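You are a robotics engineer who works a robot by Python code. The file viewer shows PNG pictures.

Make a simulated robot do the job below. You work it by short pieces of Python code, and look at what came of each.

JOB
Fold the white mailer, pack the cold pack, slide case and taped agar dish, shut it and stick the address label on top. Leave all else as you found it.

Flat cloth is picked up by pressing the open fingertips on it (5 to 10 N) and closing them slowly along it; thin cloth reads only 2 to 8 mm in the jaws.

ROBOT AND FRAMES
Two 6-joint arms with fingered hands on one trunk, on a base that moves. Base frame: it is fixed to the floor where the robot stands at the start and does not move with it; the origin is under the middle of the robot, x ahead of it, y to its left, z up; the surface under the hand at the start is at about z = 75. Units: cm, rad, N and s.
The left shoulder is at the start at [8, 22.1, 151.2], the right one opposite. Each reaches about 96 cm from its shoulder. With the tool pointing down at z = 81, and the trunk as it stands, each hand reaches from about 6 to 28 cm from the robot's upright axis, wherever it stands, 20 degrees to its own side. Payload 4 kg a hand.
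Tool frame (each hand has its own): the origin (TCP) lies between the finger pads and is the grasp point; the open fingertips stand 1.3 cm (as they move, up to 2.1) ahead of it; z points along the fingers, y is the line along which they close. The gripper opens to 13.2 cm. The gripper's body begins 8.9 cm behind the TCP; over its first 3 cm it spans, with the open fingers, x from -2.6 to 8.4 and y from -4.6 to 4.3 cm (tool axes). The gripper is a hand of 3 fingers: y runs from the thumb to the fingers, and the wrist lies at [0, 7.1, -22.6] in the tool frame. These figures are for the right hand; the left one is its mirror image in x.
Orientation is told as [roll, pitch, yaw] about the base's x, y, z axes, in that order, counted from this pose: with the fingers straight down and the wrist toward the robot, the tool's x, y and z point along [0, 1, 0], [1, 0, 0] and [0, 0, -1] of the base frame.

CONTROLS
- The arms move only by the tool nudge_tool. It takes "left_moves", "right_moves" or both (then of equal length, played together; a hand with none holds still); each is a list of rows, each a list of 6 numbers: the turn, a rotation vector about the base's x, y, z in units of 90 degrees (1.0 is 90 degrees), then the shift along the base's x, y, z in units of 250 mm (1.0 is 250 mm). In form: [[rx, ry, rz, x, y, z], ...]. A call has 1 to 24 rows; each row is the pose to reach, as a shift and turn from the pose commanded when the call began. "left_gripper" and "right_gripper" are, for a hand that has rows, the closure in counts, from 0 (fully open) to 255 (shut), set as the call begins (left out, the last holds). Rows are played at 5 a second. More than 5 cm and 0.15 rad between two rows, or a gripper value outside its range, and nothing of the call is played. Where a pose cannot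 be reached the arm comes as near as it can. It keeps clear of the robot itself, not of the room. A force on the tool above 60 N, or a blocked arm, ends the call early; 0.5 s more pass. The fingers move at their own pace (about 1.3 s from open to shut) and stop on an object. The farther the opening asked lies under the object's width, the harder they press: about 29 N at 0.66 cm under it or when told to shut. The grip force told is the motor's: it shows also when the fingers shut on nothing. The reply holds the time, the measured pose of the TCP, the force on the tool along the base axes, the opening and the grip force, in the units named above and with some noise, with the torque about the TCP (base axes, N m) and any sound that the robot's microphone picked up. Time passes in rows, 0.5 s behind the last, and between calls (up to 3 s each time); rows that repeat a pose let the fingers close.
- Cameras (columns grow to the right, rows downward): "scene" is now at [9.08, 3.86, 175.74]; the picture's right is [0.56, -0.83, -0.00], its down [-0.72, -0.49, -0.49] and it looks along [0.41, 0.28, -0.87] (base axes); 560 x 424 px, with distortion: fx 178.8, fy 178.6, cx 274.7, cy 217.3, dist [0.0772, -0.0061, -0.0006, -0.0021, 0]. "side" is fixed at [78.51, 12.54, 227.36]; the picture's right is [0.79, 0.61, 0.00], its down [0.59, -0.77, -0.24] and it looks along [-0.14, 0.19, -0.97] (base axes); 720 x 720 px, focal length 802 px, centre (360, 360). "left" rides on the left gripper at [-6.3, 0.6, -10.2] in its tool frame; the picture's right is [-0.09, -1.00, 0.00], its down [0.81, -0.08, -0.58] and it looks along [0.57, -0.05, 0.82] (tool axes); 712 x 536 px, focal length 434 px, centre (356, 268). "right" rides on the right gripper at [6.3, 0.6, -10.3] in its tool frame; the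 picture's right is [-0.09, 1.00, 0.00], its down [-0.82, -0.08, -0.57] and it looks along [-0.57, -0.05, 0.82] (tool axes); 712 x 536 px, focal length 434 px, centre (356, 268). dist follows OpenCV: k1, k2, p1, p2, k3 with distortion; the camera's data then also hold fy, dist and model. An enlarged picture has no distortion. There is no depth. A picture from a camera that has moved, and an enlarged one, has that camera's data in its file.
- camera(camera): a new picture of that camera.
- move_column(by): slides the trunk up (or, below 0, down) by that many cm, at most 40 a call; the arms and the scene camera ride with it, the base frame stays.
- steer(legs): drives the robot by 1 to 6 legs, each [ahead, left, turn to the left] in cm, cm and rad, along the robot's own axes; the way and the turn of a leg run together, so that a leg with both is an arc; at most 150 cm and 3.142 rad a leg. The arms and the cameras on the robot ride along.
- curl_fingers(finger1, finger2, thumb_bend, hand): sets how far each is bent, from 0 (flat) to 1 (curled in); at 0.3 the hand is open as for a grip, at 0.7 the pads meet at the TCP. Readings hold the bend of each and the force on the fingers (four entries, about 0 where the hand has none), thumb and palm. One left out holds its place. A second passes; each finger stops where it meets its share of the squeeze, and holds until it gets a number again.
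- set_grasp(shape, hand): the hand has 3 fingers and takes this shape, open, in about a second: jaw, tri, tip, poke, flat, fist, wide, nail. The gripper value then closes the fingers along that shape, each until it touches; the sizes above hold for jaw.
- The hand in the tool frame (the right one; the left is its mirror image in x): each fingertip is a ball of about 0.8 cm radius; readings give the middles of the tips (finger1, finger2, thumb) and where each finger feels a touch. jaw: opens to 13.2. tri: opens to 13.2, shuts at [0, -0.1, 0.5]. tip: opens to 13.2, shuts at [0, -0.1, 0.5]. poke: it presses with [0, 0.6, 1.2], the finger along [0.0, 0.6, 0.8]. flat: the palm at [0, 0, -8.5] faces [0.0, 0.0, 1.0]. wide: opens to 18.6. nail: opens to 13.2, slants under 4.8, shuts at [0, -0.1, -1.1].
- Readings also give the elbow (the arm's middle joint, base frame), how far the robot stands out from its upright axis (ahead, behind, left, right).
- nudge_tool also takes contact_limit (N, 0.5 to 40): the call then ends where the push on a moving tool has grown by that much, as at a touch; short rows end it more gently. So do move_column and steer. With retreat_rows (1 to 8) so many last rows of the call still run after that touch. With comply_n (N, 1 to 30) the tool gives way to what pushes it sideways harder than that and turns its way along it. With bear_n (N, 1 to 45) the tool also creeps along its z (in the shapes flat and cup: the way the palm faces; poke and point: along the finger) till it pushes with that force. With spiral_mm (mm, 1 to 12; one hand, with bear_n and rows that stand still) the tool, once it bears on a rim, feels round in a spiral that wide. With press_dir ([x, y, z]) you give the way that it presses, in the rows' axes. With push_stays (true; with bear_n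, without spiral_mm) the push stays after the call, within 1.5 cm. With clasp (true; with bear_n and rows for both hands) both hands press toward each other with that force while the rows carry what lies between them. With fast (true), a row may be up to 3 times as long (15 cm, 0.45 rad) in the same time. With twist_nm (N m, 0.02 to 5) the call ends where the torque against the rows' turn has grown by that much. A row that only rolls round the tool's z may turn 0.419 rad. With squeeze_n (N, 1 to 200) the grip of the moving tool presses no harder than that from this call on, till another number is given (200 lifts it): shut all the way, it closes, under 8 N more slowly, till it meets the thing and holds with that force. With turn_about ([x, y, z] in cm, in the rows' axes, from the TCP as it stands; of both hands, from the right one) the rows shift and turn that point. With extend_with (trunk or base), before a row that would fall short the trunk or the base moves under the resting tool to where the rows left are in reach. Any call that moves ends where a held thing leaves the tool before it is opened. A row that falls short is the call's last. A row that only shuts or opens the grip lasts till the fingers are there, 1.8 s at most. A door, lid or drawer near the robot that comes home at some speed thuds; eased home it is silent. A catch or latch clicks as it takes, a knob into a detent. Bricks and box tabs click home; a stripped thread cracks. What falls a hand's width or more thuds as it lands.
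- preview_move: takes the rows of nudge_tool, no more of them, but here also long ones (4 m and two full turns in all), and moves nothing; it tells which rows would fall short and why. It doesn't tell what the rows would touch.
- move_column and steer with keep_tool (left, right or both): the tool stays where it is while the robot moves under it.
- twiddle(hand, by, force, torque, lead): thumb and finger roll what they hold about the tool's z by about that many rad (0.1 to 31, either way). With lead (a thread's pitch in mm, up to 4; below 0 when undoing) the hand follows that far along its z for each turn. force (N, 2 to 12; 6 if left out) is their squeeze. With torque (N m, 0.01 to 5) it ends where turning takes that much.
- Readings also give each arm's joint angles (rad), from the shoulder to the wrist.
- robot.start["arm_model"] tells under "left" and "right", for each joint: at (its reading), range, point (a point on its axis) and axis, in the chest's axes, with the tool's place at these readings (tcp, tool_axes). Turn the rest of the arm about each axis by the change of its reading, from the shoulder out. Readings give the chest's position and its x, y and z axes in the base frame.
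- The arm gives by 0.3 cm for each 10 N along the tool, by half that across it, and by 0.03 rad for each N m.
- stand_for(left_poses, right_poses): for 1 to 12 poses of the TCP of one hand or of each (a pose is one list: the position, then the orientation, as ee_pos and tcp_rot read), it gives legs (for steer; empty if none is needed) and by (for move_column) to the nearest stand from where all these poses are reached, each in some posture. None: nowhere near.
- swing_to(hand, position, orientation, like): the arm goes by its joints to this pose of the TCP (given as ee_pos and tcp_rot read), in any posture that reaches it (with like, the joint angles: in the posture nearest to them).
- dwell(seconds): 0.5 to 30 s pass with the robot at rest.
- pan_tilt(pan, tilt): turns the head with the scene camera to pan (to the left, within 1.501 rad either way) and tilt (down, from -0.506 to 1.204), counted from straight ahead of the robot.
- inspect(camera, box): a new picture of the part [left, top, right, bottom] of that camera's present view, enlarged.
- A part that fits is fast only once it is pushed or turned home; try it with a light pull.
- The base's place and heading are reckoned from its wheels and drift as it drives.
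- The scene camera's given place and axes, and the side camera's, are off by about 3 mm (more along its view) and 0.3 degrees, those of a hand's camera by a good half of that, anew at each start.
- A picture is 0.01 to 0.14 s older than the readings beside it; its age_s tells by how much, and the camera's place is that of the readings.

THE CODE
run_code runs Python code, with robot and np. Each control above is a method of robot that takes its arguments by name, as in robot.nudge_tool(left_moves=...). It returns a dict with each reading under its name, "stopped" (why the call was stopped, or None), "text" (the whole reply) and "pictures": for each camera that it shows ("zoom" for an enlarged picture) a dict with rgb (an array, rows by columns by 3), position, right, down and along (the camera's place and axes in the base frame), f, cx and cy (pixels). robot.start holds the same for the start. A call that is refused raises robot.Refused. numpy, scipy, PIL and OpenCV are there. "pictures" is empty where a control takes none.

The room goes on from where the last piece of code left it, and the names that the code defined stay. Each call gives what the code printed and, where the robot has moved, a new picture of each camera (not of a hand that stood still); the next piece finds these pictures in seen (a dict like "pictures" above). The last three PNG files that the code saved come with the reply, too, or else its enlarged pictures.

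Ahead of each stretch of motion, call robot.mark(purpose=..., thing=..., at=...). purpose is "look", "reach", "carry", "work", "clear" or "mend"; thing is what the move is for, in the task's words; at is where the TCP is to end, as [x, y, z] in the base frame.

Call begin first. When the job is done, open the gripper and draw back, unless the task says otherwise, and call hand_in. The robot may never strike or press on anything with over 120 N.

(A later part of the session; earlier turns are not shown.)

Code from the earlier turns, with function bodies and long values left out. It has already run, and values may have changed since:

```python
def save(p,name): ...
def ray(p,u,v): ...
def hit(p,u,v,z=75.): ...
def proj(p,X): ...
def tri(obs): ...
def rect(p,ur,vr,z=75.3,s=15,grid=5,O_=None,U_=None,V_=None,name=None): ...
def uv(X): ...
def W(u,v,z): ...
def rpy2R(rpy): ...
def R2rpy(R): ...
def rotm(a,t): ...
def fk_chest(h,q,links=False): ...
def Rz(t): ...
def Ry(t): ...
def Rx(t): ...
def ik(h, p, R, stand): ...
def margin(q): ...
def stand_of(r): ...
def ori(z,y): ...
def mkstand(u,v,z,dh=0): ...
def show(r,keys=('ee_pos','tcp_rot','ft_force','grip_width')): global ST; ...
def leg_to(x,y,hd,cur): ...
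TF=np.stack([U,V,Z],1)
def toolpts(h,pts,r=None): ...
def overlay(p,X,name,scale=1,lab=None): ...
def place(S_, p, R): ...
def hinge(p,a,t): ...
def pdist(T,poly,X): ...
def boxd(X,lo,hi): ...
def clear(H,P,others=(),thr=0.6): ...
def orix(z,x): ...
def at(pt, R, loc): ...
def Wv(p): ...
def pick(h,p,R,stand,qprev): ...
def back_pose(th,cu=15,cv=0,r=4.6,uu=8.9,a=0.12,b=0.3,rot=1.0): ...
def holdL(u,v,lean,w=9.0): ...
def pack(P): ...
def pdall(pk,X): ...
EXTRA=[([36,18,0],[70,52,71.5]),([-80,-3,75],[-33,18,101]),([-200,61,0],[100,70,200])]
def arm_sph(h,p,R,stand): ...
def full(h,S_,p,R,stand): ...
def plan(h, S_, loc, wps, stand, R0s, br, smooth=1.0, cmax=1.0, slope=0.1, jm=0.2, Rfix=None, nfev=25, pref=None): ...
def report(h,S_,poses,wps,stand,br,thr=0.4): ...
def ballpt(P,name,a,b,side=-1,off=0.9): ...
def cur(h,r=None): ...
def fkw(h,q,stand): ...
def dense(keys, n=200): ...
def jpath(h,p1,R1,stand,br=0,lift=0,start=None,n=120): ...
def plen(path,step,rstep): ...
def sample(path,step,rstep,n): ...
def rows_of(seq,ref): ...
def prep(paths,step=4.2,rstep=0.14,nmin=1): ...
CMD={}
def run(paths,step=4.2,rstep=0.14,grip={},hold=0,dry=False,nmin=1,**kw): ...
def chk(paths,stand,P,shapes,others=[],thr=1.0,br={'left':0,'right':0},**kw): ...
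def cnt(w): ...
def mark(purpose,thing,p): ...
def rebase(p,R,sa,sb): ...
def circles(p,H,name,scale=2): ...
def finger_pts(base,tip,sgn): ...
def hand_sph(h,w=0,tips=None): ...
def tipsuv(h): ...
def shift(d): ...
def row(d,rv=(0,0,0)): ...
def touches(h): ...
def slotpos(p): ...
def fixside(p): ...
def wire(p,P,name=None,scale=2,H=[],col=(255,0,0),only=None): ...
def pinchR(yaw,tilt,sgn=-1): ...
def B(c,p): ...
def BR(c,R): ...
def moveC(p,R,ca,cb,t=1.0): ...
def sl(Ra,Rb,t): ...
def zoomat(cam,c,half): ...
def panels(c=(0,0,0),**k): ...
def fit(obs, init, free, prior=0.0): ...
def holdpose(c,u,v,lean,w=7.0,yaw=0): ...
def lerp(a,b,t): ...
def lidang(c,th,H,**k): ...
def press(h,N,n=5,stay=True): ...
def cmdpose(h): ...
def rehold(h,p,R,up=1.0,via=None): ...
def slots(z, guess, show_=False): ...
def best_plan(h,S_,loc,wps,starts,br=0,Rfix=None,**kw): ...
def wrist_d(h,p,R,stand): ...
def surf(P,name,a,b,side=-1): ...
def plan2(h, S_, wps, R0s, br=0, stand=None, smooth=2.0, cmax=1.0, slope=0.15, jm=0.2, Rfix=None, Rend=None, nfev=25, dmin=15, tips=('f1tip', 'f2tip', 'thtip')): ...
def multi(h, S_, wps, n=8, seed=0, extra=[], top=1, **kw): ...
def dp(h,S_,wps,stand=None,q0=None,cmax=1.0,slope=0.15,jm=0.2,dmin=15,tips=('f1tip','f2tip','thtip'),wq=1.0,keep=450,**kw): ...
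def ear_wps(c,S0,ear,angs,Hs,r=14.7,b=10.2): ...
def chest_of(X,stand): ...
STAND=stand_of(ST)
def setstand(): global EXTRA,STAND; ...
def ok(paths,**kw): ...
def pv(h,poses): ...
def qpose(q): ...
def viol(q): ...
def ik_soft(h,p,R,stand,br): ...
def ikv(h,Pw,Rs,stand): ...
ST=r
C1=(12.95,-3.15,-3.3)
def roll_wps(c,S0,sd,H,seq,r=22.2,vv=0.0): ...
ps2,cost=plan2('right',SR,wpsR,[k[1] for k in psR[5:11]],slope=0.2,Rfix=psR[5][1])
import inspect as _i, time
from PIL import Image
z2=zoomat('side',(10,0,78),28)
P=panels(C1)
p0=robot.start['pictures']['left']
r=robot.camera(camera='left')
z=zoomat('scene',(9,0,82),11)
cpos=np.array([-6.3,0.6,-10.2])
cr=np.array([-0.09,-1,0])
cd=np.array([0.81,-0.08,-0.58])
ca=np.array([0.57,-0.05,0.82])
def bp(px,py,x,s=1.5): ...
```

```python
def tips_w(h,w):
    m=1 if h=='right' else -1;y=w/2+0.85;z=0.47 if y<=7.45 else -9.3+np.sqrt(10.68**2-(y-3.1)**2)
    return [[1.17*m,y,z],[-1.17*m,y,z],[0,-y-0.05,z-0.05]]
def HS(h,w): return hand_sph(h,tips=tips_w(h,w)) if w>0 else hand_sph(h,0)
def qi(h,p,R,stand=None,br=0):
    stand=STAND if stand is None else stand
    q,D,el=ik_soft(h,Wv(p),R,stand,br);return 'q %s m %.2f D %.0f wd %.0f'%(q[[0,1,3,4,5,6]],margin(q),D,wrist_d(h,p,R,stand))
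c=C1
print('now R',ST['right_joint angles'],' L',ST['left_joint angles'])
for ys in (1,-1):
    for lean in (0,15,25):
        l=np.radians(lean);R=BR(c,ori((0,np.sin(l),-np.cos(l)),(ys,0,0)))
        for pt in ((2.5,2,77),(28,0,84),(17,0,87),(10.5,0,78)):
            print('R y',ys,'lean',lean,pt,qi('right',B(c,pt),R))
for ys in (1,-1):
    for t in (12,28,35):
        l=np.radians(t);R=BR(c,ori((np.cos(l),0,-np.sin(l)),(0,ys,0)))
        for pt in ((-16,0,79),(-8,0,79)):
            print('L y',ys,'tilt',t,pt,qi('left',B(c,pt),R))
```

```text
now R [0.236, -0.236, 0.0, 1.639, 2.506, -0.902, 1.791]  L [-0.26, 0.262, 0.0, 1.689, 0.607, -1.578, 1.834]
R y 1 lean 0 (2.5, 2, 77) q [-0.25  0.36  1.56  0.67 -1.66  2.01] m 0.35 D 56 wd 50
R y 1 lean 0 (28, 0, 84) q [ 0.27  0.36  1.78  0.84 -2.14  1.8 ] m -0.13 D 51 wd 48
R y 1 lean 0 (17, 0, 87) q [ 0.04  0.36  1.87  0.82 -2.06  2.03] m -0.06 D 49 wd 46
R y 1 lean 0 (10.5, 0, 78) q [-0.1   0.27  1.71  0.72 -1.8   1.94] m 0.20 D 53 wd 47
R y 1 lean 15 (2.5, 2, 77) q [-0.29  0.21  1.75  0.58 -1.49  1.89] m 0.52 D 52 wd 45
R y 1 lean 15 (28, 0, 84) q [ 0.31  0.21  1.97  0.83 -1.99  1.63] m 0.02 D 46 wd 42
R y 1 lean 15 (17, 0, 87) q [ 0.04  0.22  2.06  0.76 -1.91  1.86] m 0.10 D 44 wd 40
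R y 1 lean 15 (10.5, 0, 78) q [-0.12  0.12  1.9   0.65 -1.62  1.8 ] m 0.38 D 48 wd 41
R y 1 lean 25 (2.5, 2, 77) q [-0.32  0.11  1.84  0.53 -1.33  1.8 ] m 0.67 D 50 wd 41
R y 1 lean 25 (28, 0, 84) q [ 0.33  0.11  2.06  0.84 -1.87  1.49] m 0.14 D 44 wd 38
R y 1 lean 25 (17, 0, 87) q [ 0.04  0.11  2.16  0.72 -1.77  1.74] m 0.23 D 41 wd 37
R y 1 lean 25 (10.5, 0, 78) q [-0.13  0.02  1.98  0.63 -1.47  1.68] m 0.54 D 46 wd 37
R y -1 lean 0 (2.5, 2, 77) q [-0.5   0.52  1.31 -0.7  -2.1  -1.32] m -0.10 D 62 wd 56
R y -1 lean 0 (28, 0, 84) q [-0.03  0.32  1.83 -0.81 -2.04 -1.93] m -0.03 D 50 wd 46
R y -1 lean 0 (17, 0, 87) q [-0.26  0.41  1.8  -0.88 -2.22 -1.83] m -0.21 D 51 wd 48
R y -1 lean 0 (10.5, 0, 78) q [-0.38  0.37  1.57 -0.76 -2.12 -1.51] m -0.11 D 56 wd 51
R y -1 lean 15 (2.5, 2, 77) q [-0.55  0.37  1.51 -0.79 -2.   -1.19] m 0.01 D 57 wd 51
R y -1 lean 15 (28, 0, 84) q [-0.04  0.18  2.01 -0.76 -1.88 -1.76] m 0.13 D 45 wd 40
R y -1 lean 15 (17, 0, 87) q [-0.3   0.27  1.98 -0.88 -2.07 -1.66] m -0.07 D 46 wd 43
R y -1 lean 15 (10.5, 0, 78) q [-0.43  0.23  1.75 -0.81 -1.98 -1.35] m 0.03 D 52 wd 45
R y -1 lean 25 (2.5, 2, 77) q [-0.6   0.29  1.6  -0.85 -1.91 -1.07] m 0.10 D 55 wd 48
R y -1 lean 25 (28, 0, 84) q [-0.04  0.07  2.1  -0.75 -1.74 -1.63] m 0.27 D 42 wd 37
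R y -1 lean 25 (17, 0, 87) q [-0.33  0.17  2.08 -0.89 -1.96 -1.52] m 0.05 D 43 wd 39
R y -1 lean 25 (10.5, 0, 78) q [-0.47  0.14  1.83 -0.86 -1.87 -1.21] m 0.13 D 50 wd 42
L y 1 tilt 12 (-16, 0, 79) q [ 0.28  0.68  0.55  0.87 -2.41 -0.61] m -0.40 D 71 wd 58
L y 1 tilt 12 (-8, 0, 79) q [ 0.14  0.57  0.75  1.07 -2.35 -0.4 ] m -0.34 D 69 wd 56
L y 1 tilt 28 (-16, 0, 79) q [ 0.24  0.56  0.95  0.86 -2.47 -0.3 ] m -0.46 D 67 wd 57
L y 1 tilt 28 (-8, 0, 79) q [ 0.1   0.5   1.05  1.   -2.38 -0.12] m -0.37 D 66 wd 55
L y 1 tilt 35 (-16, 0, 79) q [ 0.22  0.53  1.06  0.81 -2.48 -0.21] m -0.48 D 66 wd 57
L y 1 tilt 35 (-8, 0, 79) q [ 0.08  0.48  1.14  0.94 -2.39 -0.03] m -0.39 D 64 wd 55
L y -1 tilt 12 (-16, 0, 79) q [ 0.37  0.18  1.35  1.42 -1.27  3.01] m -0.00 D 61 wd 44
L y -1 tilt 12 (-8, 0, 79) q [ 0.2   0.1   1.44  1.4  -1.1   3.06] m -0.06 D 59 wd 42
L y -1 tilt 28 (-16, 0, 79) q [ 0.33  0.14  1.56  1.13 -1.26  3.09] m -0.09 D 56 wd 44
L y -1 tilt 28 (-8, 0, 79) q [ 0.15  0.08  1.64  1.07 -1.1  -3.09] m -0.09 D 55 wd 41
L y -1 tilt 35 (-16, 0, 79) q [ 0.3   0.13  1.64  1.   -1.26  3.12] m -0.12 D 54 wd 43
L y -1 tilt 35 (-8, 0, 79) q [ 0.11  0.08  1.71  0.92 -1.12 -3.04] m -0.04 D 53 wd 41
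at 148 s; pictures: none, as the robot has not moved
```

```python
def Vori(c,t,roll=0,yaw=0):
    l=np.radians(t);R=ori((np.cos(l),0,-np.sin(l)),(0,-1,0))@Rz(np.radians(roll));return BR((0,0,c[2]+yaw),R)
for dz in (-10,0,8,15):
    S_=(STAND[0],STAND[1],STAND[2],STAND[3]+dz)
    for t,roll,yaw in ((28,0,0),(28,-8,0),(28,8,0),(28,0,8),(40,0,0)):
        R=Vori(c,t,roll,yaw);print(dz,t,roll,yaw,'y',(TF.T@R)[:,1],qi('left',B(c,(-16,0,79)),R,S_),'|',qi('left',B(c,(-8,0,79)),R,S_))
    l=np.radians(15);R=BR(c,ori((0,np.sin(l),-np.cos(l)),(1,0,0)))
    print('   R',qi('right',B(c,(28,0,84)),R,S_),'|',qi('right',B(c,(12,0,88)),R,S_))
```

```text
-10 28 0 0 y [-0.06 -1.    0.  ] q [ 0.33  0.19  1.8   1.07 -1.38 -2.93] m 0.07 D 51 wd 44 | q [ 0.15  0.13  1.87  0.97 -1.25 -2.83] m 0.17 D 49 wd 41
-10 28 -8 0 y [ 0.01 -0.99  0.12] q [ 0.32  0.19  1.82  0.97 -1.42 -2.78] m 0.22 D 50 wd 44 | q [ 0.14  0.14  1.89  0.87 -1.3  -2.67] m 0.33 D 48 wd 41
-10 28 8 0 y [-0.12 -0.98 -0.12] q [ 0.34  0.19  1.77  1.17 -1.37 -3.08] m -0.08 D 51 wd 44 | q [ 0.16  0.13  1.85  1.07 -1.23 -2.99] m 0.01 D 49 wd 42
-10 28 0 8 y [ 0.08 -1.    0.  ] q [ 0.33  0.11  1.9   0.99 -1.28 -2.84] m 0.16 D 48 wd 41 | q [ 0.13  0.06  1.96  0.86 -1.15 -2.72] m 0.28 D 46 wd 39
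-10 40 0 0 y [-0.06 -1.    0.  ] q [ 0.27  0.2   1.9   0.86 -1.44 -2.92] m 0.09 D 48 wd 43 | q [ 0.09  0.16  1.96  0.74 -1.34 -2.79] m 0.21 D 46 wd 41
   R q [ 0.31  0.37  2.08  0.95 -2.16  1.88] m -0.16 D 43 wd 42 | q [-0.08  0.43  2.15  0.78 -2.07  2.16] m -0.06 D 41 wd 41
0 28 0 0 y [-0.06 -1.    0.  ] q [ 0.33  0.14  1.56  1.13 -1.26  3.09] m -0.09 D 56 wd 44 | q [ 0.15  0.08  1.64  1.07 -1.1  -3.09] m -0.09 D 55 wd 41
0 28 -8 0 y [ 0.01 -0.99  0.12] q [ 0.32  0.14  1.59  1.03 -1.26 -3.03] m -0.02 D 56 wd 44 | q [ 0.14  0.09  1.66  0.95 -1.12 -2.91] m 0.09 D 54 wd 41
0 28 8 0 y [-0.12 -0.98 -0.12] q [ 0.34  0.15  1.53  1.24 -1.27  2.93] m 0.08 D 57 wd 44 | q [ 0.16  0.09  1.61  1.18 -1.1   3.01] m -0.01 D 55 wd 42
0 28 0 8 y [ 0.08 -1.    0.  ] q [ 0.33  0.06  1.66  1.08 -1.14 -3.11] m -0.10 D 54 wd 41 | q [ 0.13  0.01  1.72  0.99 -0.98 -2.98] m 0.02 D 52 wd 39
0 40 0 0 y [-0.06 -1.    0.  ] q [ 0.27  0.13  1.69  0.91 -1.27 -3.14] m -0.14 D 53 wd 43 | q [ 0.09  0.08  1.75  0.81 -1.14 -3.  ] m -0.00 D 52 wd 41
   R q [ 0.31  0.21  1.97  0.83 -1.99  1.63] m 0.02 D 46 wd 42 | q [-0.08  0.24  2.06  0.7  -1.87  1.96] m 0.14 D 43 wd 41
8 28 0 0 y [-0.06 -1.    0.  ] q [ 0.33  0.16  1.3   1.22 -1.16  2.86] m 0.15 D 62 wd 44 | q [ 0.15  0.1   1.38  1.19 -1.    2.95] m 0.06 D 60 wd 41
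8 28 -8 0 y [ 0.01 -0.99  0.12] q [ 0.32  0.16  1.34  1.11 -1.15  3.03] m -0.03 D 61 wd 44 | q [ 0.14  0.1   1.41  1.07 -0.99 -3.14] m -0.14 D 60 wd 41
8 28 8 0 y [-0.12 -0.98 -0.12] q [ 0.34  0.18  1.26  1.32 -1.2   2.68] m 0.32 D 62 wd 44 | q [ 0.16  0.11  1.34  1.31 -1.03  2.75] m 0.25 D 61 wd 42
8 28 0 8 y [ 0.08 -1.    0.  ] q [ 0.33  0.08  1.41  1.19 -1.04  2.93] m 0.07 D 60 wd 41 | q [ 0.13  0.02  1.48  1.15 -0.86  3.04] m -0.04 D 58 wd 39
8 40 0 0 y [-0.06 -1.    0.  ] q [ 0.27  0.12  1.47  0.98 -1.13  2.94] m 0.06 D 58 wd 43 | q [ 0.09  0.08  1.53  0.91 -0.98  3.08] m -0.08 D 57 wd 41
   R q [ 0.31  0.13  1.82  0.77 -1.83  1.46] m 0.17 D 50 wd 42 | q [-0.08  0.13  1.94  0.67 -1.69  1.81] m 0.32 D 47 wd 41
15 28 0 0 y [-0.06 -1.    0.  ] q [ 0.33  0.24  0.98  1.33 -1.09  2.6 ] m 0.40 D 67 wd 44 | q [ 0.15  0.17  1.08  1.34 -0.93  2.68] m 0.33 D 65 wd 41
15 28 -8 0 y [ 0.01 -0.99  0.12] q [ 0.32  0.22  1.04  1.22 -1.05  2.79] m 0.21 D 66 wd 44 | q [ 0.14  0.16  1.13  1.22 -0.9   2.89] m 0.11 D 65 wd 41
15 28 8 0 y [-0.12 -0.98 -0.12] q [ 0.34  0.26  0.92  1.42 -1.14  2.41] m 0.59 D 68 wd 44 | q [ 0.16  0.19  1.03  1.46 -0.98  2.47] m 0.53 D 66 wd 42
15 28 0 8 y [ 0.08 -1.    0.  ] q [ 0.33  0.14  1.11  1.33 -0.97  2.67] m 0.33 D 65 wd 41 | q [ 0.13  0.08  1.19  1.34 -0.79  2.75] m 0.25 D 64 wd 39
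15 40 0 0 y [-0.06 -1.    0.  ] q [ 0.27  0.16  1.21  1.09 -1.02  2.73] m 0.27 D 63 wd 43 | q [ 0.09  0.11  1.28  1.05 -0.86  2.85] m 0.15 D 62 wd 41
   R q [ 0.31  0.1   1.65  0.75 -1.69  1.32] m 0.32 D 54 wd 42 | q [-0.08  0.08  1.79  0.67 -1.53  1.68] m 0.47 D 51 wd 41
at 148 s; pictures: none, as the robot has not moved
```

```python
mark('work','white mailer: right side wall',ps2[5][0])
pth={'right':dense([CMD['right'],ps2[5]])}
r=run(pth,step=1.3,contact_limit=4)
z=zoomat('scene',(20,-2,82),13); Image.fromarray(z['rgb']).resize((1120,848)).save('a.png')
```

```text
t 150.5 stopped: None | base [41.9, -52.79, 0.839] chest [41.85, -53.23, 125.23]
  left uvz [ 9.34 -0.27 77.  ] z [-0.01  0.22 -0.98] y [-1.    0.06  0.03] F [-0.43 -1.03 27.5 ] w 7.03 g 0.1 ff [0.0, 19.9, 0.0, 0.0, 8.1, 0.0]
  right uvz [23.16 -5.44 86.09] z [-0.81  0.58  0.09] y [-0.48 -0.56 -0.67] F [1.39 0.53 0.5 ] w 0.0 g 8.8 ff [0.2, 1.5, 0.0, 0.1, 0.0, 0.1]
  >> right joints allow a turn about the tool's z of: [0.524, -5.236]
at 151 s; pictures: scene, right, side, a.png
```

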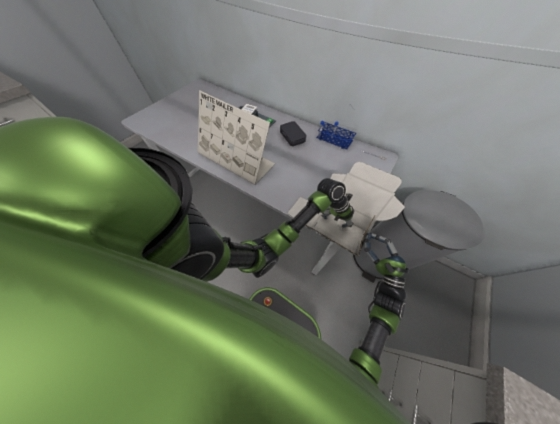

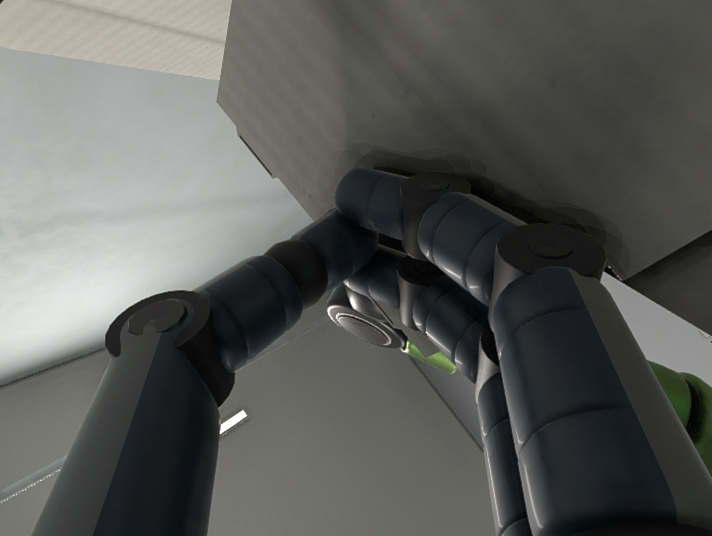

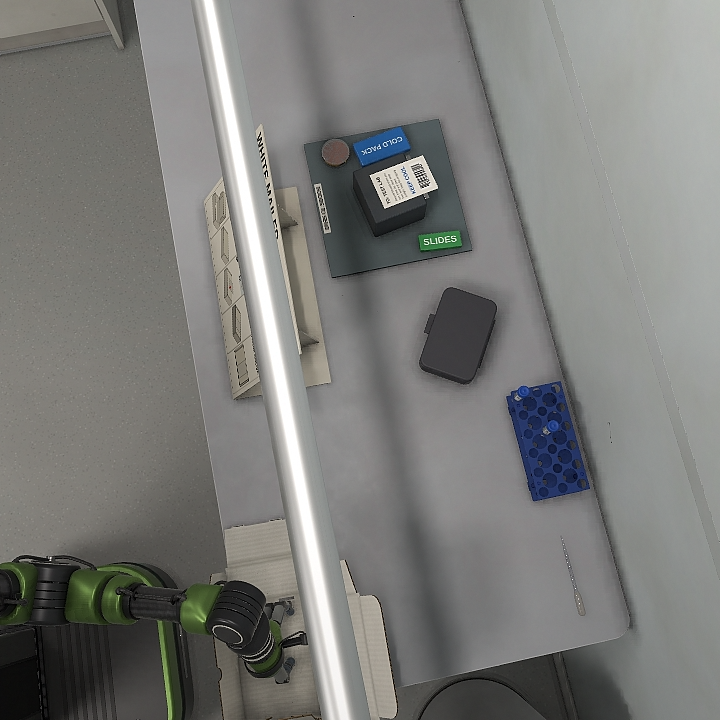

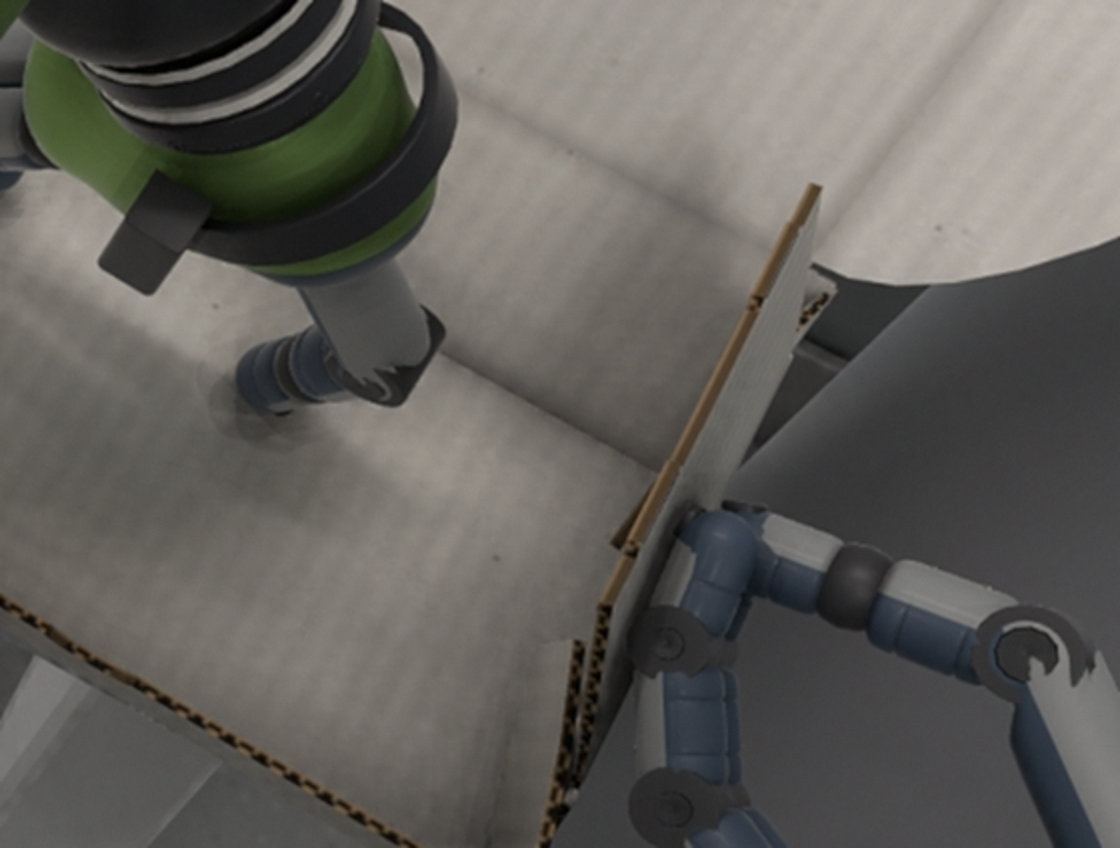

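```python
zA=zoomat('scene',(20,-2,81),15)
Pg=panels(C1,front=69,back=60,lid=-2,eFR=97,eBR=97,oR=93,iR=12)
wire(zA,Pg,'a.png',scale=2.5)
Image.fromarray(zA['rgb']).resize((1400,1060),Image.LANCZOS).save('b.png')
```

```text
at 153 s; pictures: a.png, b.png
```

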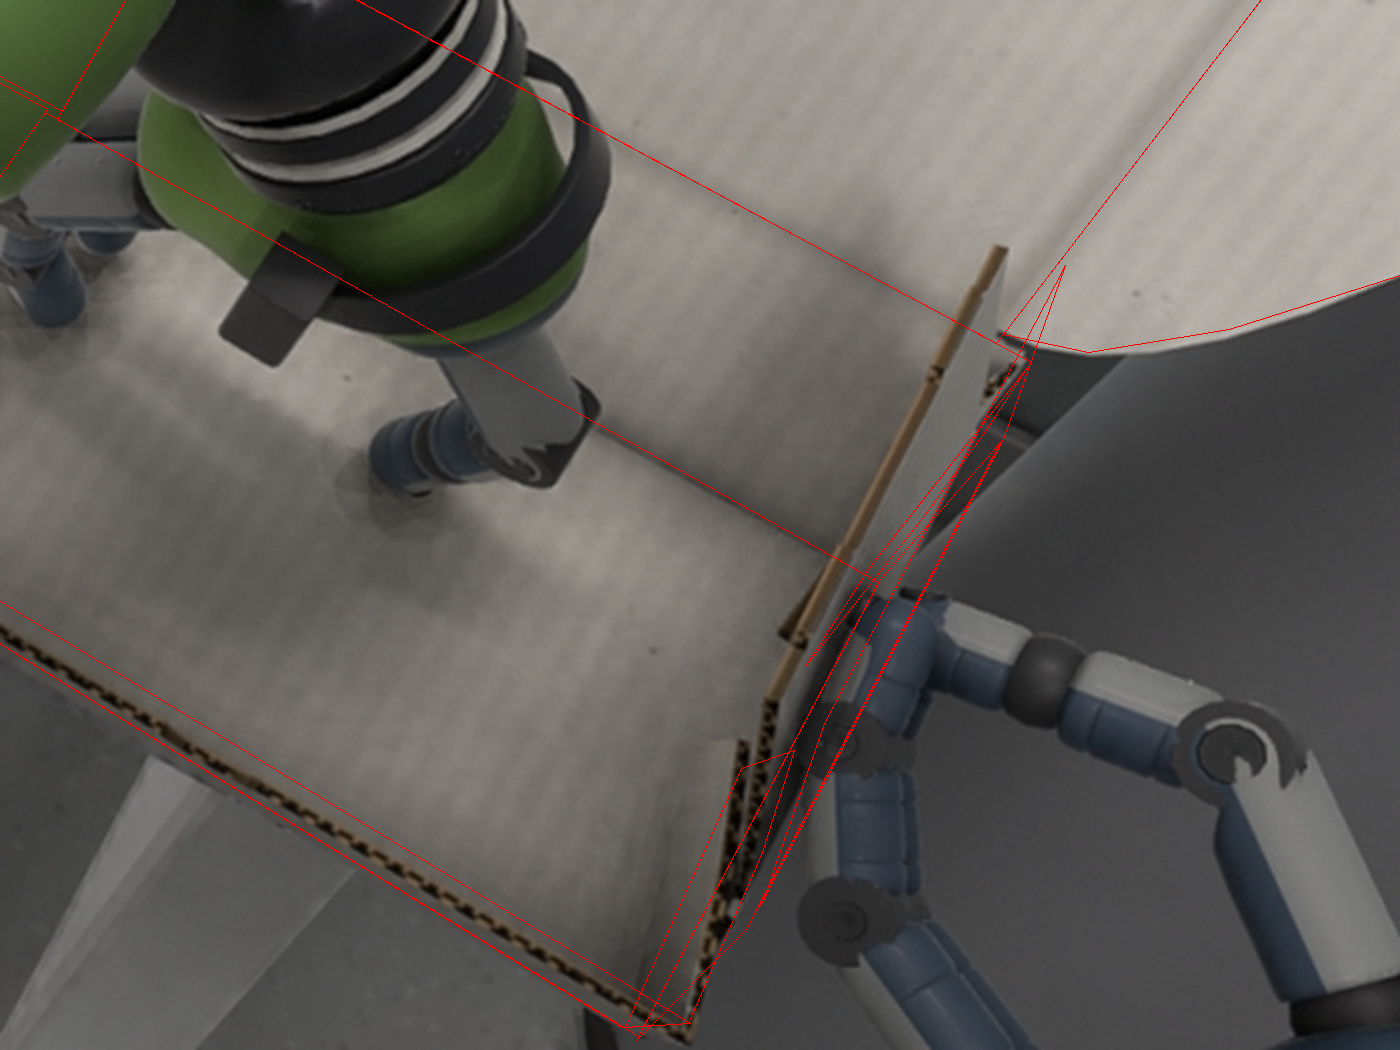

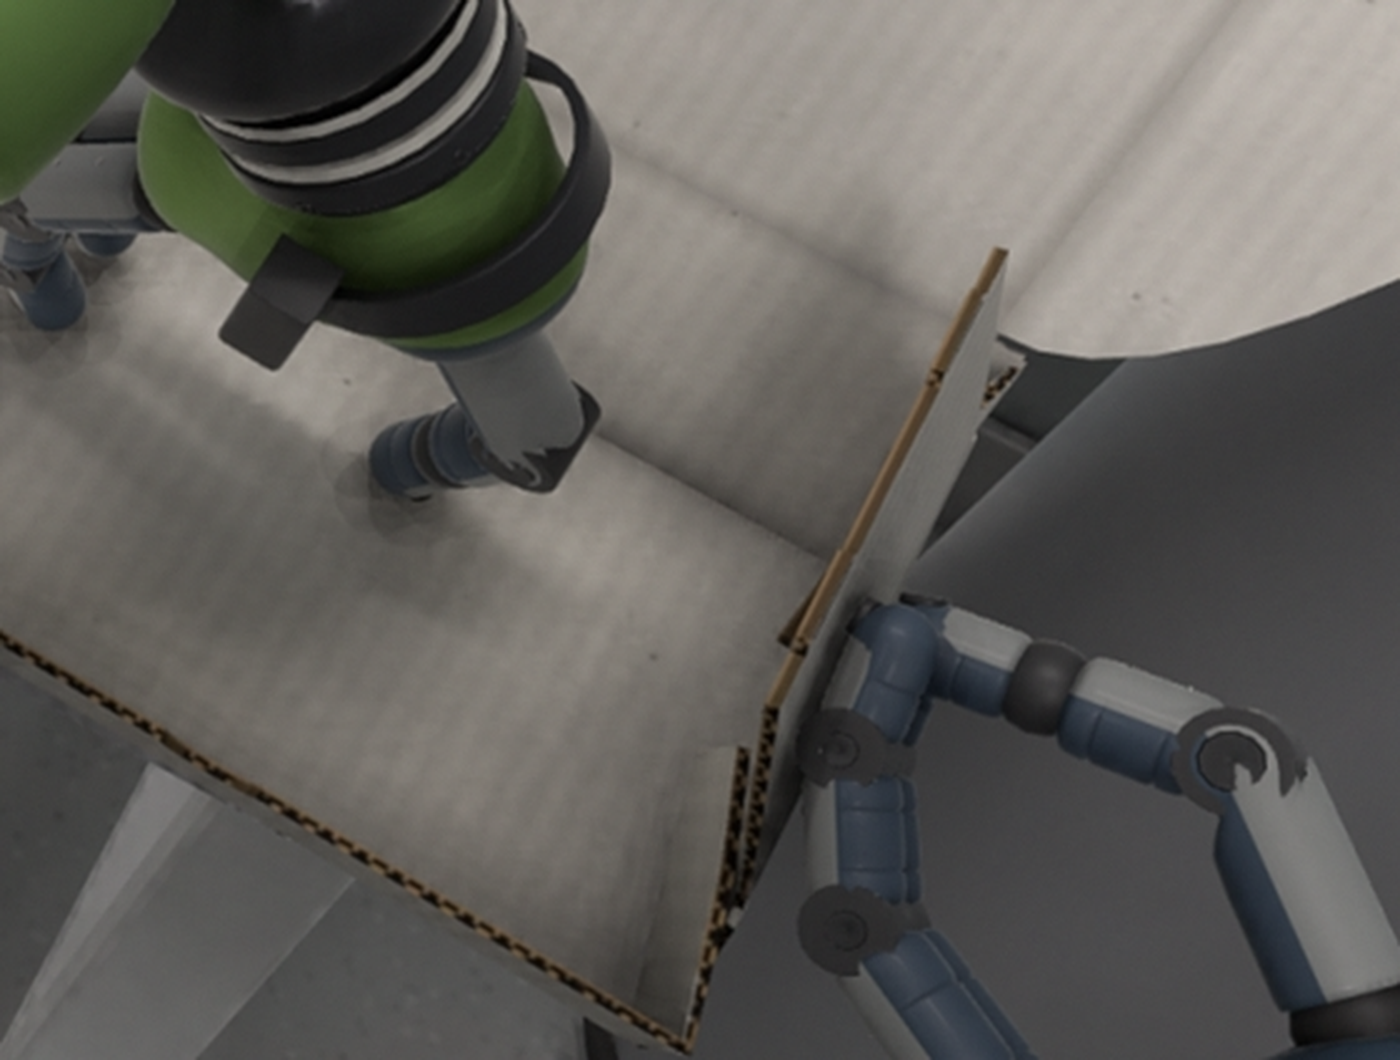

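```python
obs=[(zA,2.5,'iR',24.4,6.1,1000,250),(zA,2.5,'iR',24.4,-6.1,772,707),(zA,2.5,'oR',17.4,6.8,973,440),(zA,2.5,'oR',17.4,-6.8,722,935),
(zA,2.5,'front',10.5,-13.1,690,1050),(zA,2.5,'eFR',16.7,-11.4,742,750),(zA,2.5,'eBR',16.7,11.4,785,640),(zA,2.5,'back',10.5,13.1,1025,358)]
k,Pf=fit(obs,dict(cu=12.95,cv=-3.15,cr=-3.3,front=69,back=60,lid=-2,eFR=97,eBR=97,oR=93,iR=12),['front','back','eFR','eBR','oR','iR'])
wire(zA,Pf,'a.png',scale=2.5)
print(zA['position'],uv(zA['position']))
```

```text
{'cu': 12.95, 'cv': -3.15, 'cr': -3.3, 'front': 64.34, 'back': 82.41, 'lid': -2.0, 'eFR': 105.22, 'eBR': 104.04, 'oR': 96.14, 'iR': 14.38} res [0.19 0.16 0.19 0.33 0.24 0.04 0.66 1.4 ]
[ 44.58 -43.95 149.8 ] [  7.72 -49.09 149.8 ]
at 153 s; pictures: a.png
```

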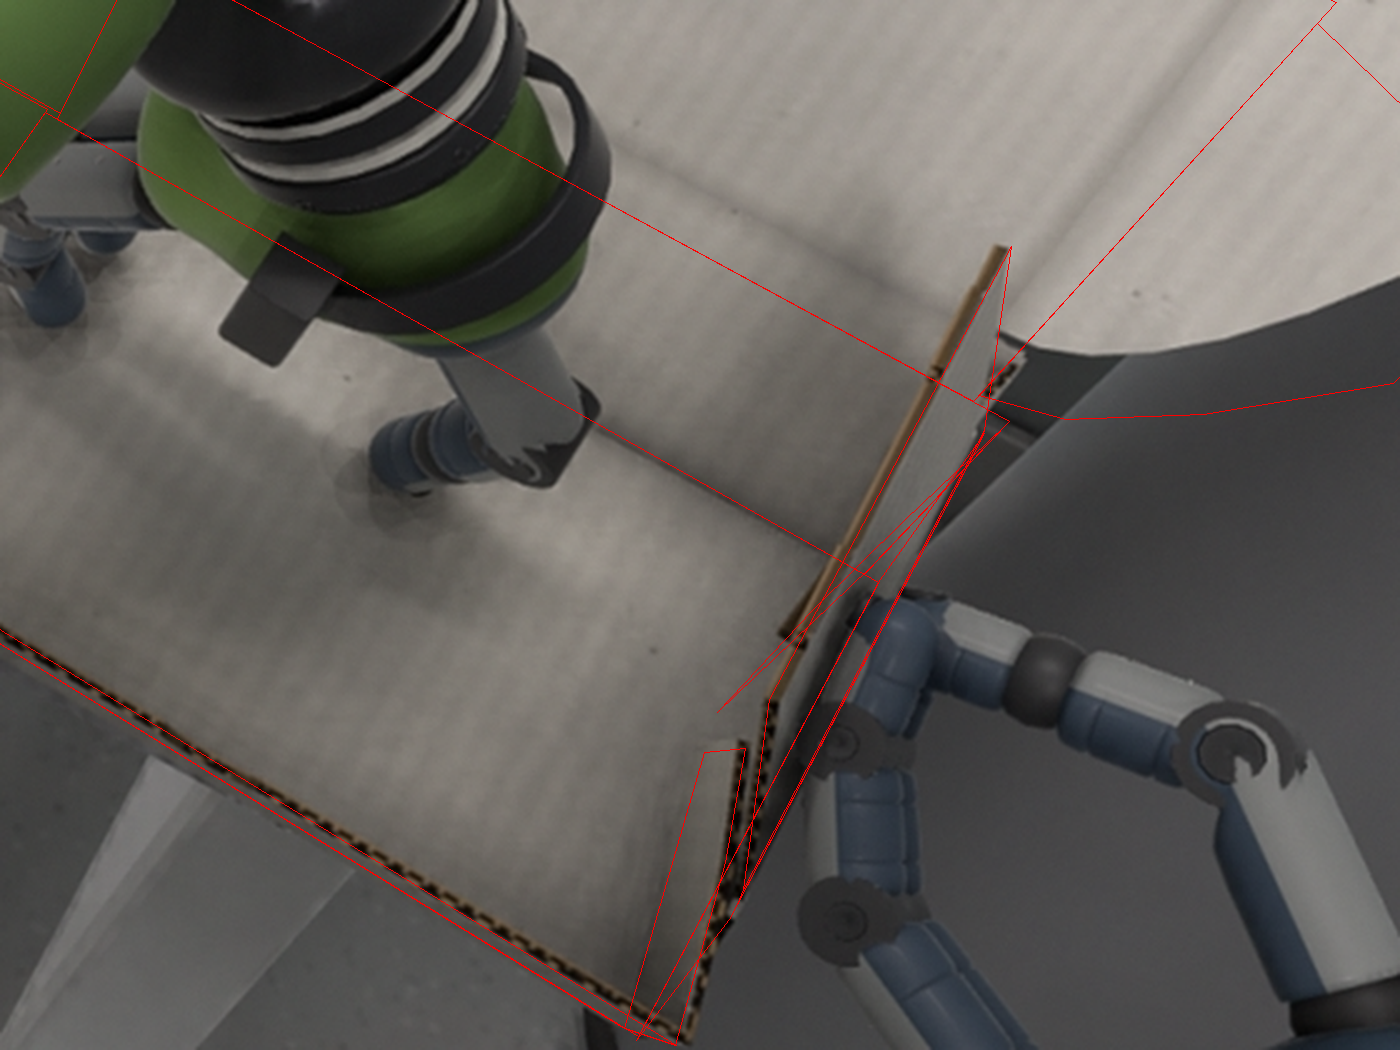

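```python
c=C1
l=np.radians(14);Rup=BR(c,ori((0,np.sin(l),-np.cos(l)),(1,0,0)))
p0,R0_=CMD['right']
Rmid=sl(R0_,Rup,0.35)
pth={'right':dense([(p0,R0_),(np.array([27.5,-5.7,86.0]),sl(R0_,Rup,0.08)),(np.array([32.0,-5.9,84.8]),sl(R0_,Rup,0.2)),(np.array([37.0,-6.0,85.0]),Rmid)])}
Prest=panels(c,front=67,back=60,lid=-2,eFR=70,eBR=70,oR=45,iR=7)
for i in (0,66,133,199): print(pth['right'][i][0],qi('right',*pth['right'][i]),clear(full('right',HS('right',0),*pth['right'][i],STAND),Prest,[],1.5))
print(ok(pth))
# vertical ride of both hands
for dz in (2,5,8,12):
    print(dz,clear(full('right',HS('right',0),pth['right'][-1][0]+[0,0,dz],Rmid,STAND),Prest,[],1.5),clear(full('left',HS('left',7),cur('left')[0]+[0,0,dz],cur('left')[1],STAND),Prest,[],1.5))
```

```text
[23.32 -5.41 86.1 ] q [ 0.12 -0.24  1.66  2.55 -0.83  1.71] m 0.31 D 54 wd 28 {'f1-eFR': -0.4, 'f2-eFR': 1.0, 'f1-oR': 1.4, 'f1-sR': 1.0, 'f1-iR': 0.2, 'th-iR': 0.9, 'palm-iR': -1.5}
[28.99 -5.78 85.7 ] q [ 0.38 -0.16  1.67  2.14 -1.07  1.99] m 0.72 D 54 wd 32 {'f1-iR': -0.9, 'f2-iR': -0.8, 'th-iR': 1.3}
[33.19 -5.93 84.8 ] q [ 0.51 -0.05  1.65  1.93 -1.3   2.05] m 0.71 D 54 wd 36 {'f1-iR': 1.2, 'f1tip-iR': 0.6, 'f2-iR': -0.3, 'f2tip-iR': -0.8, 'th-iR': 0.3, 'thtip-iR': -0.0}
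[37. -6. 85.] q [ 0.59  0.05  1.66  1.77 -1.48  2.07] m 0.52 D 54 wd 40 {}
True
2 {} {}
5 {} {}
8 {} {}
12 {} {}
at 155 s; pictures: scene, side
```

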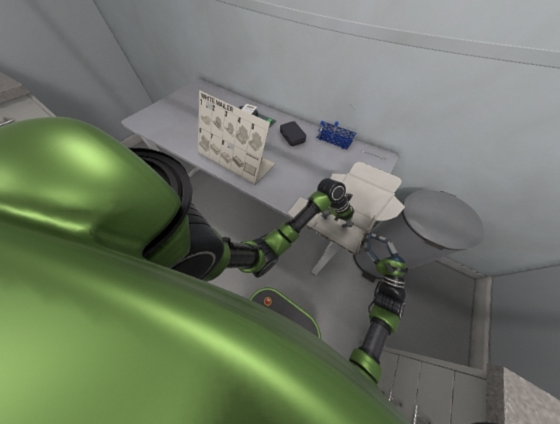

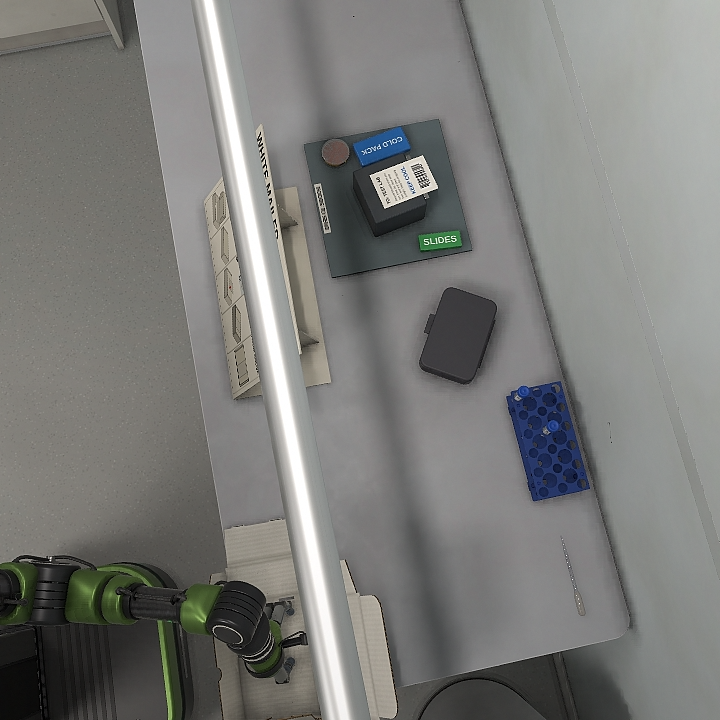

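```python
mark('clear','white mailer: right side wall',pth['right'][-1][0])
r=run(pth,step=3.0)
zA=zoomat('scene',(22,-2,81),17)
wire(zA,Prest,'a.png',scale=2.2)
```

```text
t 156.9 stopped: None | base [41.9, -52.79, 0.839] chest [41.88, -53.2, 125.23]
  left uvz [ 9.33 -0.26 76.97] z [-0.01  0.22 -0.98] y [-1.    0.06  0.03] F [-0.53 -1.38 26.9 ] w 6.99 g 0.1 ff [0.1, 18.0, 0.1, 0.0, 9.5, 0.1]
  right uvz [36.73 -6.14 84.87] z [-0.83  0.36 -0.43] y [ 0.21 -0.53 -0.82] F [ 0.09  0.21 -0.2 ] w 0.0 g 8.8 ff [0.0, 0.0, 0.0, 0.1, 0.1, 0.0]
  >> right joints allow a turn about the tool's z of: [0.873, -0.873]
at 157 s; pictures: scene, right, side, a.png
```

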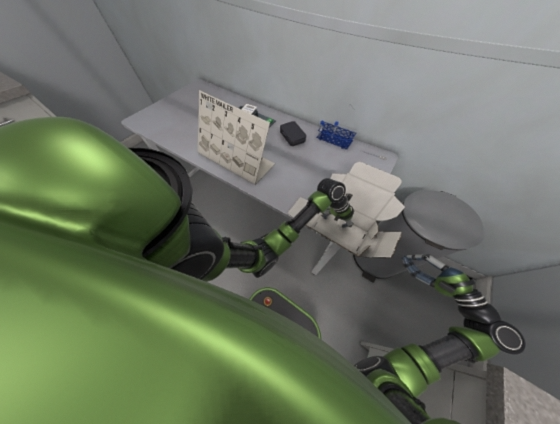

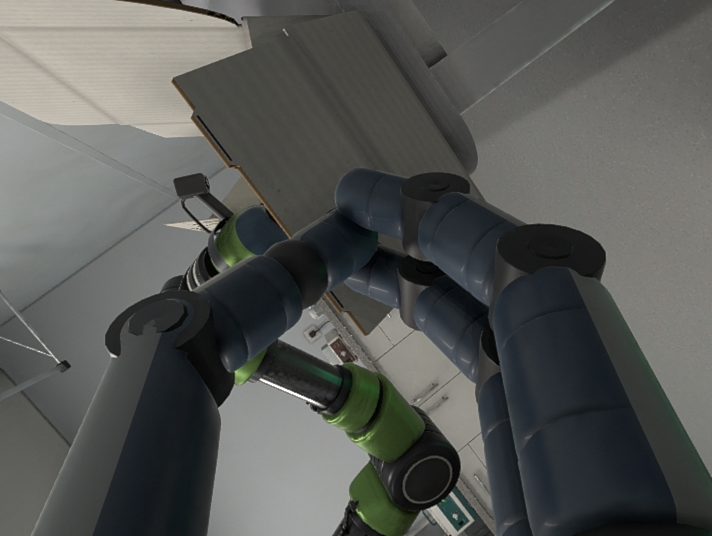

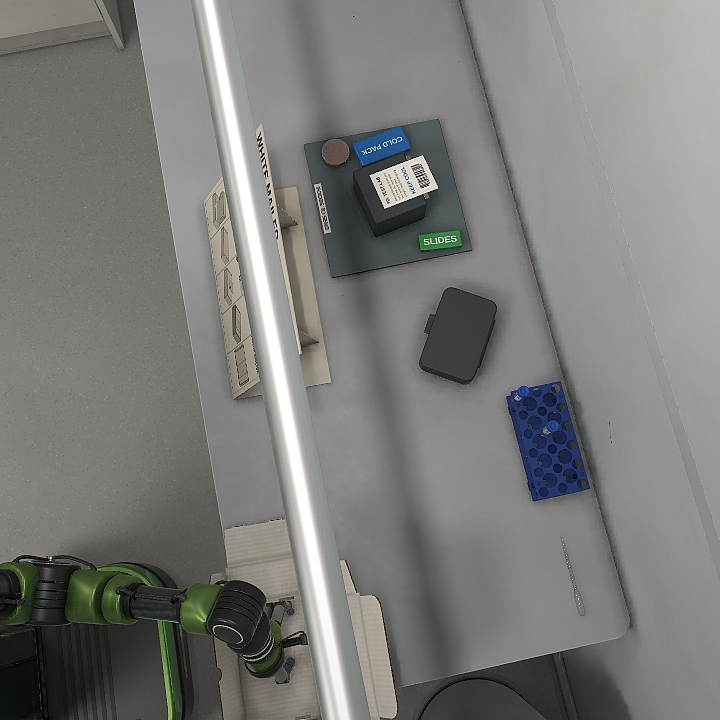

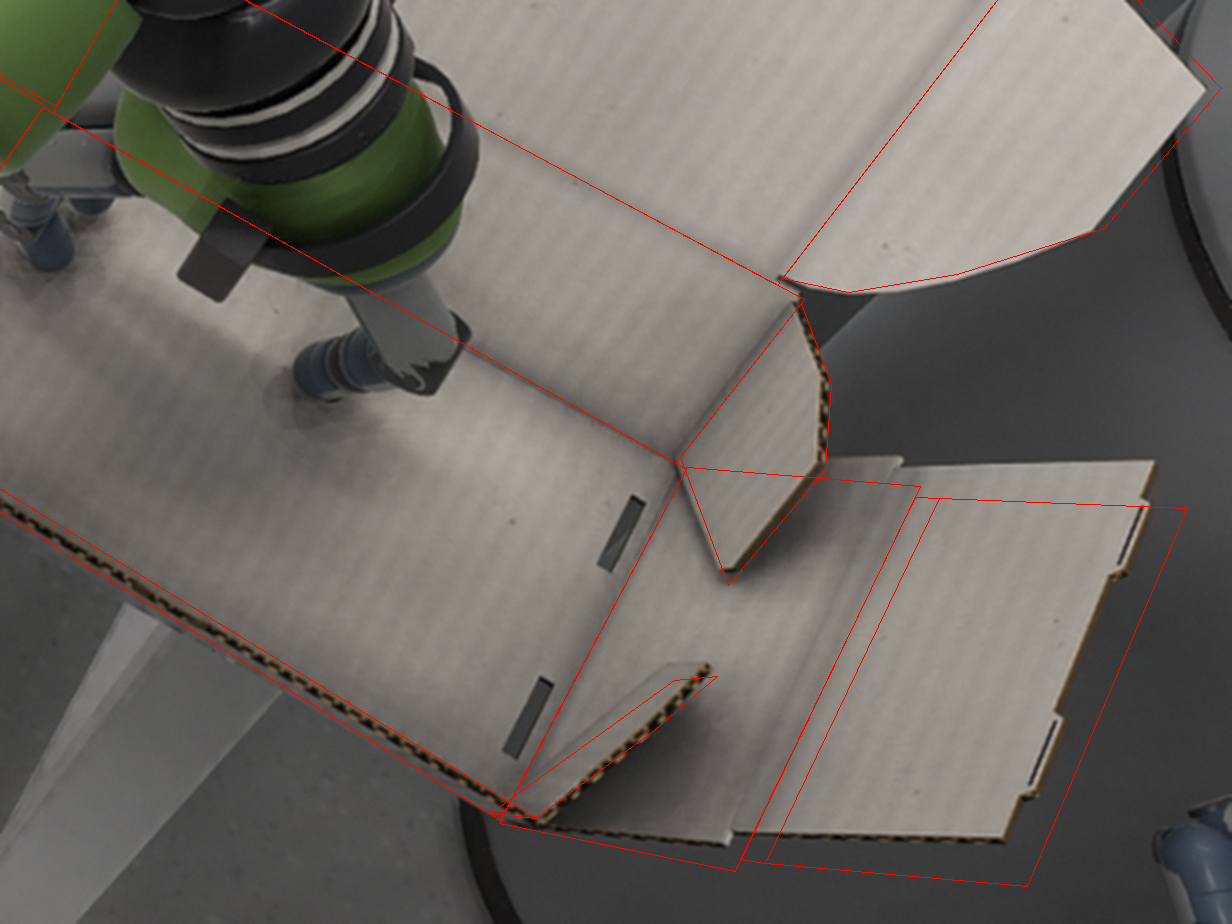

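```python
obs=[(zA,2.2,'iR',24.4,6.1,1153,462),(zA,2.2,'iR',24.4,-6.1,1003,840),(zA,2.2,'oR',17.4,6.8,901,457),(zA,2.2,'oR',17.4,-6.8,727,844),
(zA,2.2,'front',10.5,-13.1,540,822),(zA,2.2,'eFR',16.7,-11.4,708,665),(zA,2.2,'eFR',16.7,-6.95,668,663),(zA,2.2,'eBR',16.7,6.95,724,570),(zA,2.2,'eBR',16.7,11.4,820,462),(zA,2.2,'back',10.5,13.1,799,298),(zA,2.2,'dR',15.3,23.4,1205,91)]
k,Pf=fit(obs,dict(cu=12.95,cv=-3.15,cr=-3.3,front=69,back=60,lid=-2,eFR=70,eBR=70,oR=50,iR=7),['front','back','lid','eFR','eBR','oR','iR'])
_clear0=clear
def clear(H,P,others=(),thr=0.6):
    res=_clear0(H,P,others,thr);nm,X,rad=H
    for j,(lo,hi) in enumerate(EXTRA):
        d=boxd(X,lo,hi)-rad
        if j==3: d=d[:-3]
        if d.min()<max(thr,2): res[nm[int(d.argmin())]+'-X%d'%j]=round(float(d.min()),1)
    return res
print(clear(full('right',HS('right',0),*cur('right'),STAND),Pf,[],3), uv(ST['right_elbow']))
z=robot.inspect(camera='scene',box=[400,280,560,424])['pictures']['zoom'];Image.fromarray(z['rgb']).save('a.png')
```

```text
{'cu': 12.95, 'cv': -3.15, 'cr': -3.3, 'front': 66.2, 'back': 58.06, 'lid': 0.82, 'eFR': 73.38, 'eBR': 72.26, 'oR': 53.94, 'iR': 3.32} res [0.17 0.18 0.1  0.25 0.11 0.07 0.17 0.18 0.13 0.17 0.42]
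{'arm-X4': -0.0} [ 37.03 -45.85  87.85]
at 159 s; pictures: a.png
```

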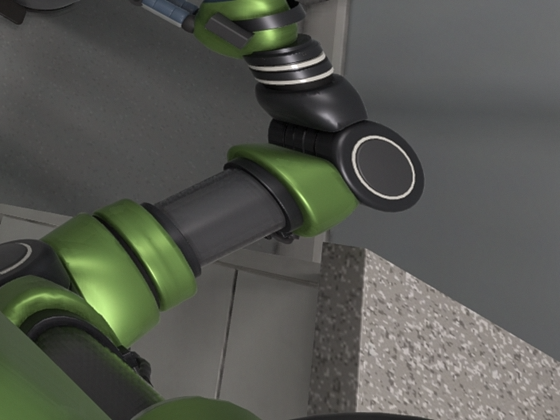

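```python
mark('reach','white mailer: left ears',cur('left')[0]+[0,0,15])
r=robot.move_column(by=15);show(r);CMD.clear()
r=robot.set_grasp(shape='wide',hand='left');show(r);setstand();print(STAND,ST['left_fingertips'],ST['left_bend'])
zA=zoomat('scene',(10,0,80),26)
wire(zA,Pf,'a.png',scale=2.2)
cc=slots(zoomat('scene',(13,-3,76),16),C1)
r=robot.camera(camera='left'); LW=r['pictures']['left'];Image.fromarray(LW['rgb']).resize((1068,804)).save('b.png')
```

```text
t 161.7 stopped: None | base [41.9, -52.79, 0.839] chest [42.15, -52.9, 140.0]
  left uvz [ 9.23 -0.36 90.37] z [-0.01  0.21 -0.98] y [-1.    0.06  0.02] F [-0.35  0.1   0.1 ] w 6.94 g 0.1 ff [0.0, 0.0, 0.1, 0.1, 0.1, 0.0]
  right uvz [36.98 -5.99 99.67] z [-0.83  0.36 -0.43] y [ 0.2  -0.53 -0.82] F [-0.52 -0.32 -0.1 ] w 0.0 g 8.9 ff [0.0, 0.0, 0.1, 0.0, 0.1, 0.0]
t 162.6 stopped: None | base [41.9, -52.79, 0.839] chest [42.13, -52.92, 140.01]
  left uvz [ 9.24 -0.38 90.4 ] z [-0.01  0.21 -0.98] y [-1.    0.06  0.02] F [-0.88  0.56 -0.4 ] w 18.47 g 0.0 ff [0.0, 0.0, 0.1, 0.0, 0.0, 0.1]
  right uvz [36.97 -5.98 99.72] z [-0.83  0.36 -0.43] y [ 0.2  -0.53 -0.82] F [ 1.08  0.27 -0.2 ] w 0.0 g 8.7 ff [0.0, 0.0, 0.1, 0.1, 0.0, 0.1]
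(42.13, -52.92, 0.839, 140.01) [[-1.2, 10.13, -1.21], [1.26, 10.15, -1.17], [0.08, -10.18, -1.44]] [0.03, 0.04, 0.2]
blank [12.97 -3.28 -2.38] n 3 res 0.02 [0.89 0.84 0.81 0.43]
at 164 s; pictures: scene, right, left, side, a.png, b.png
```

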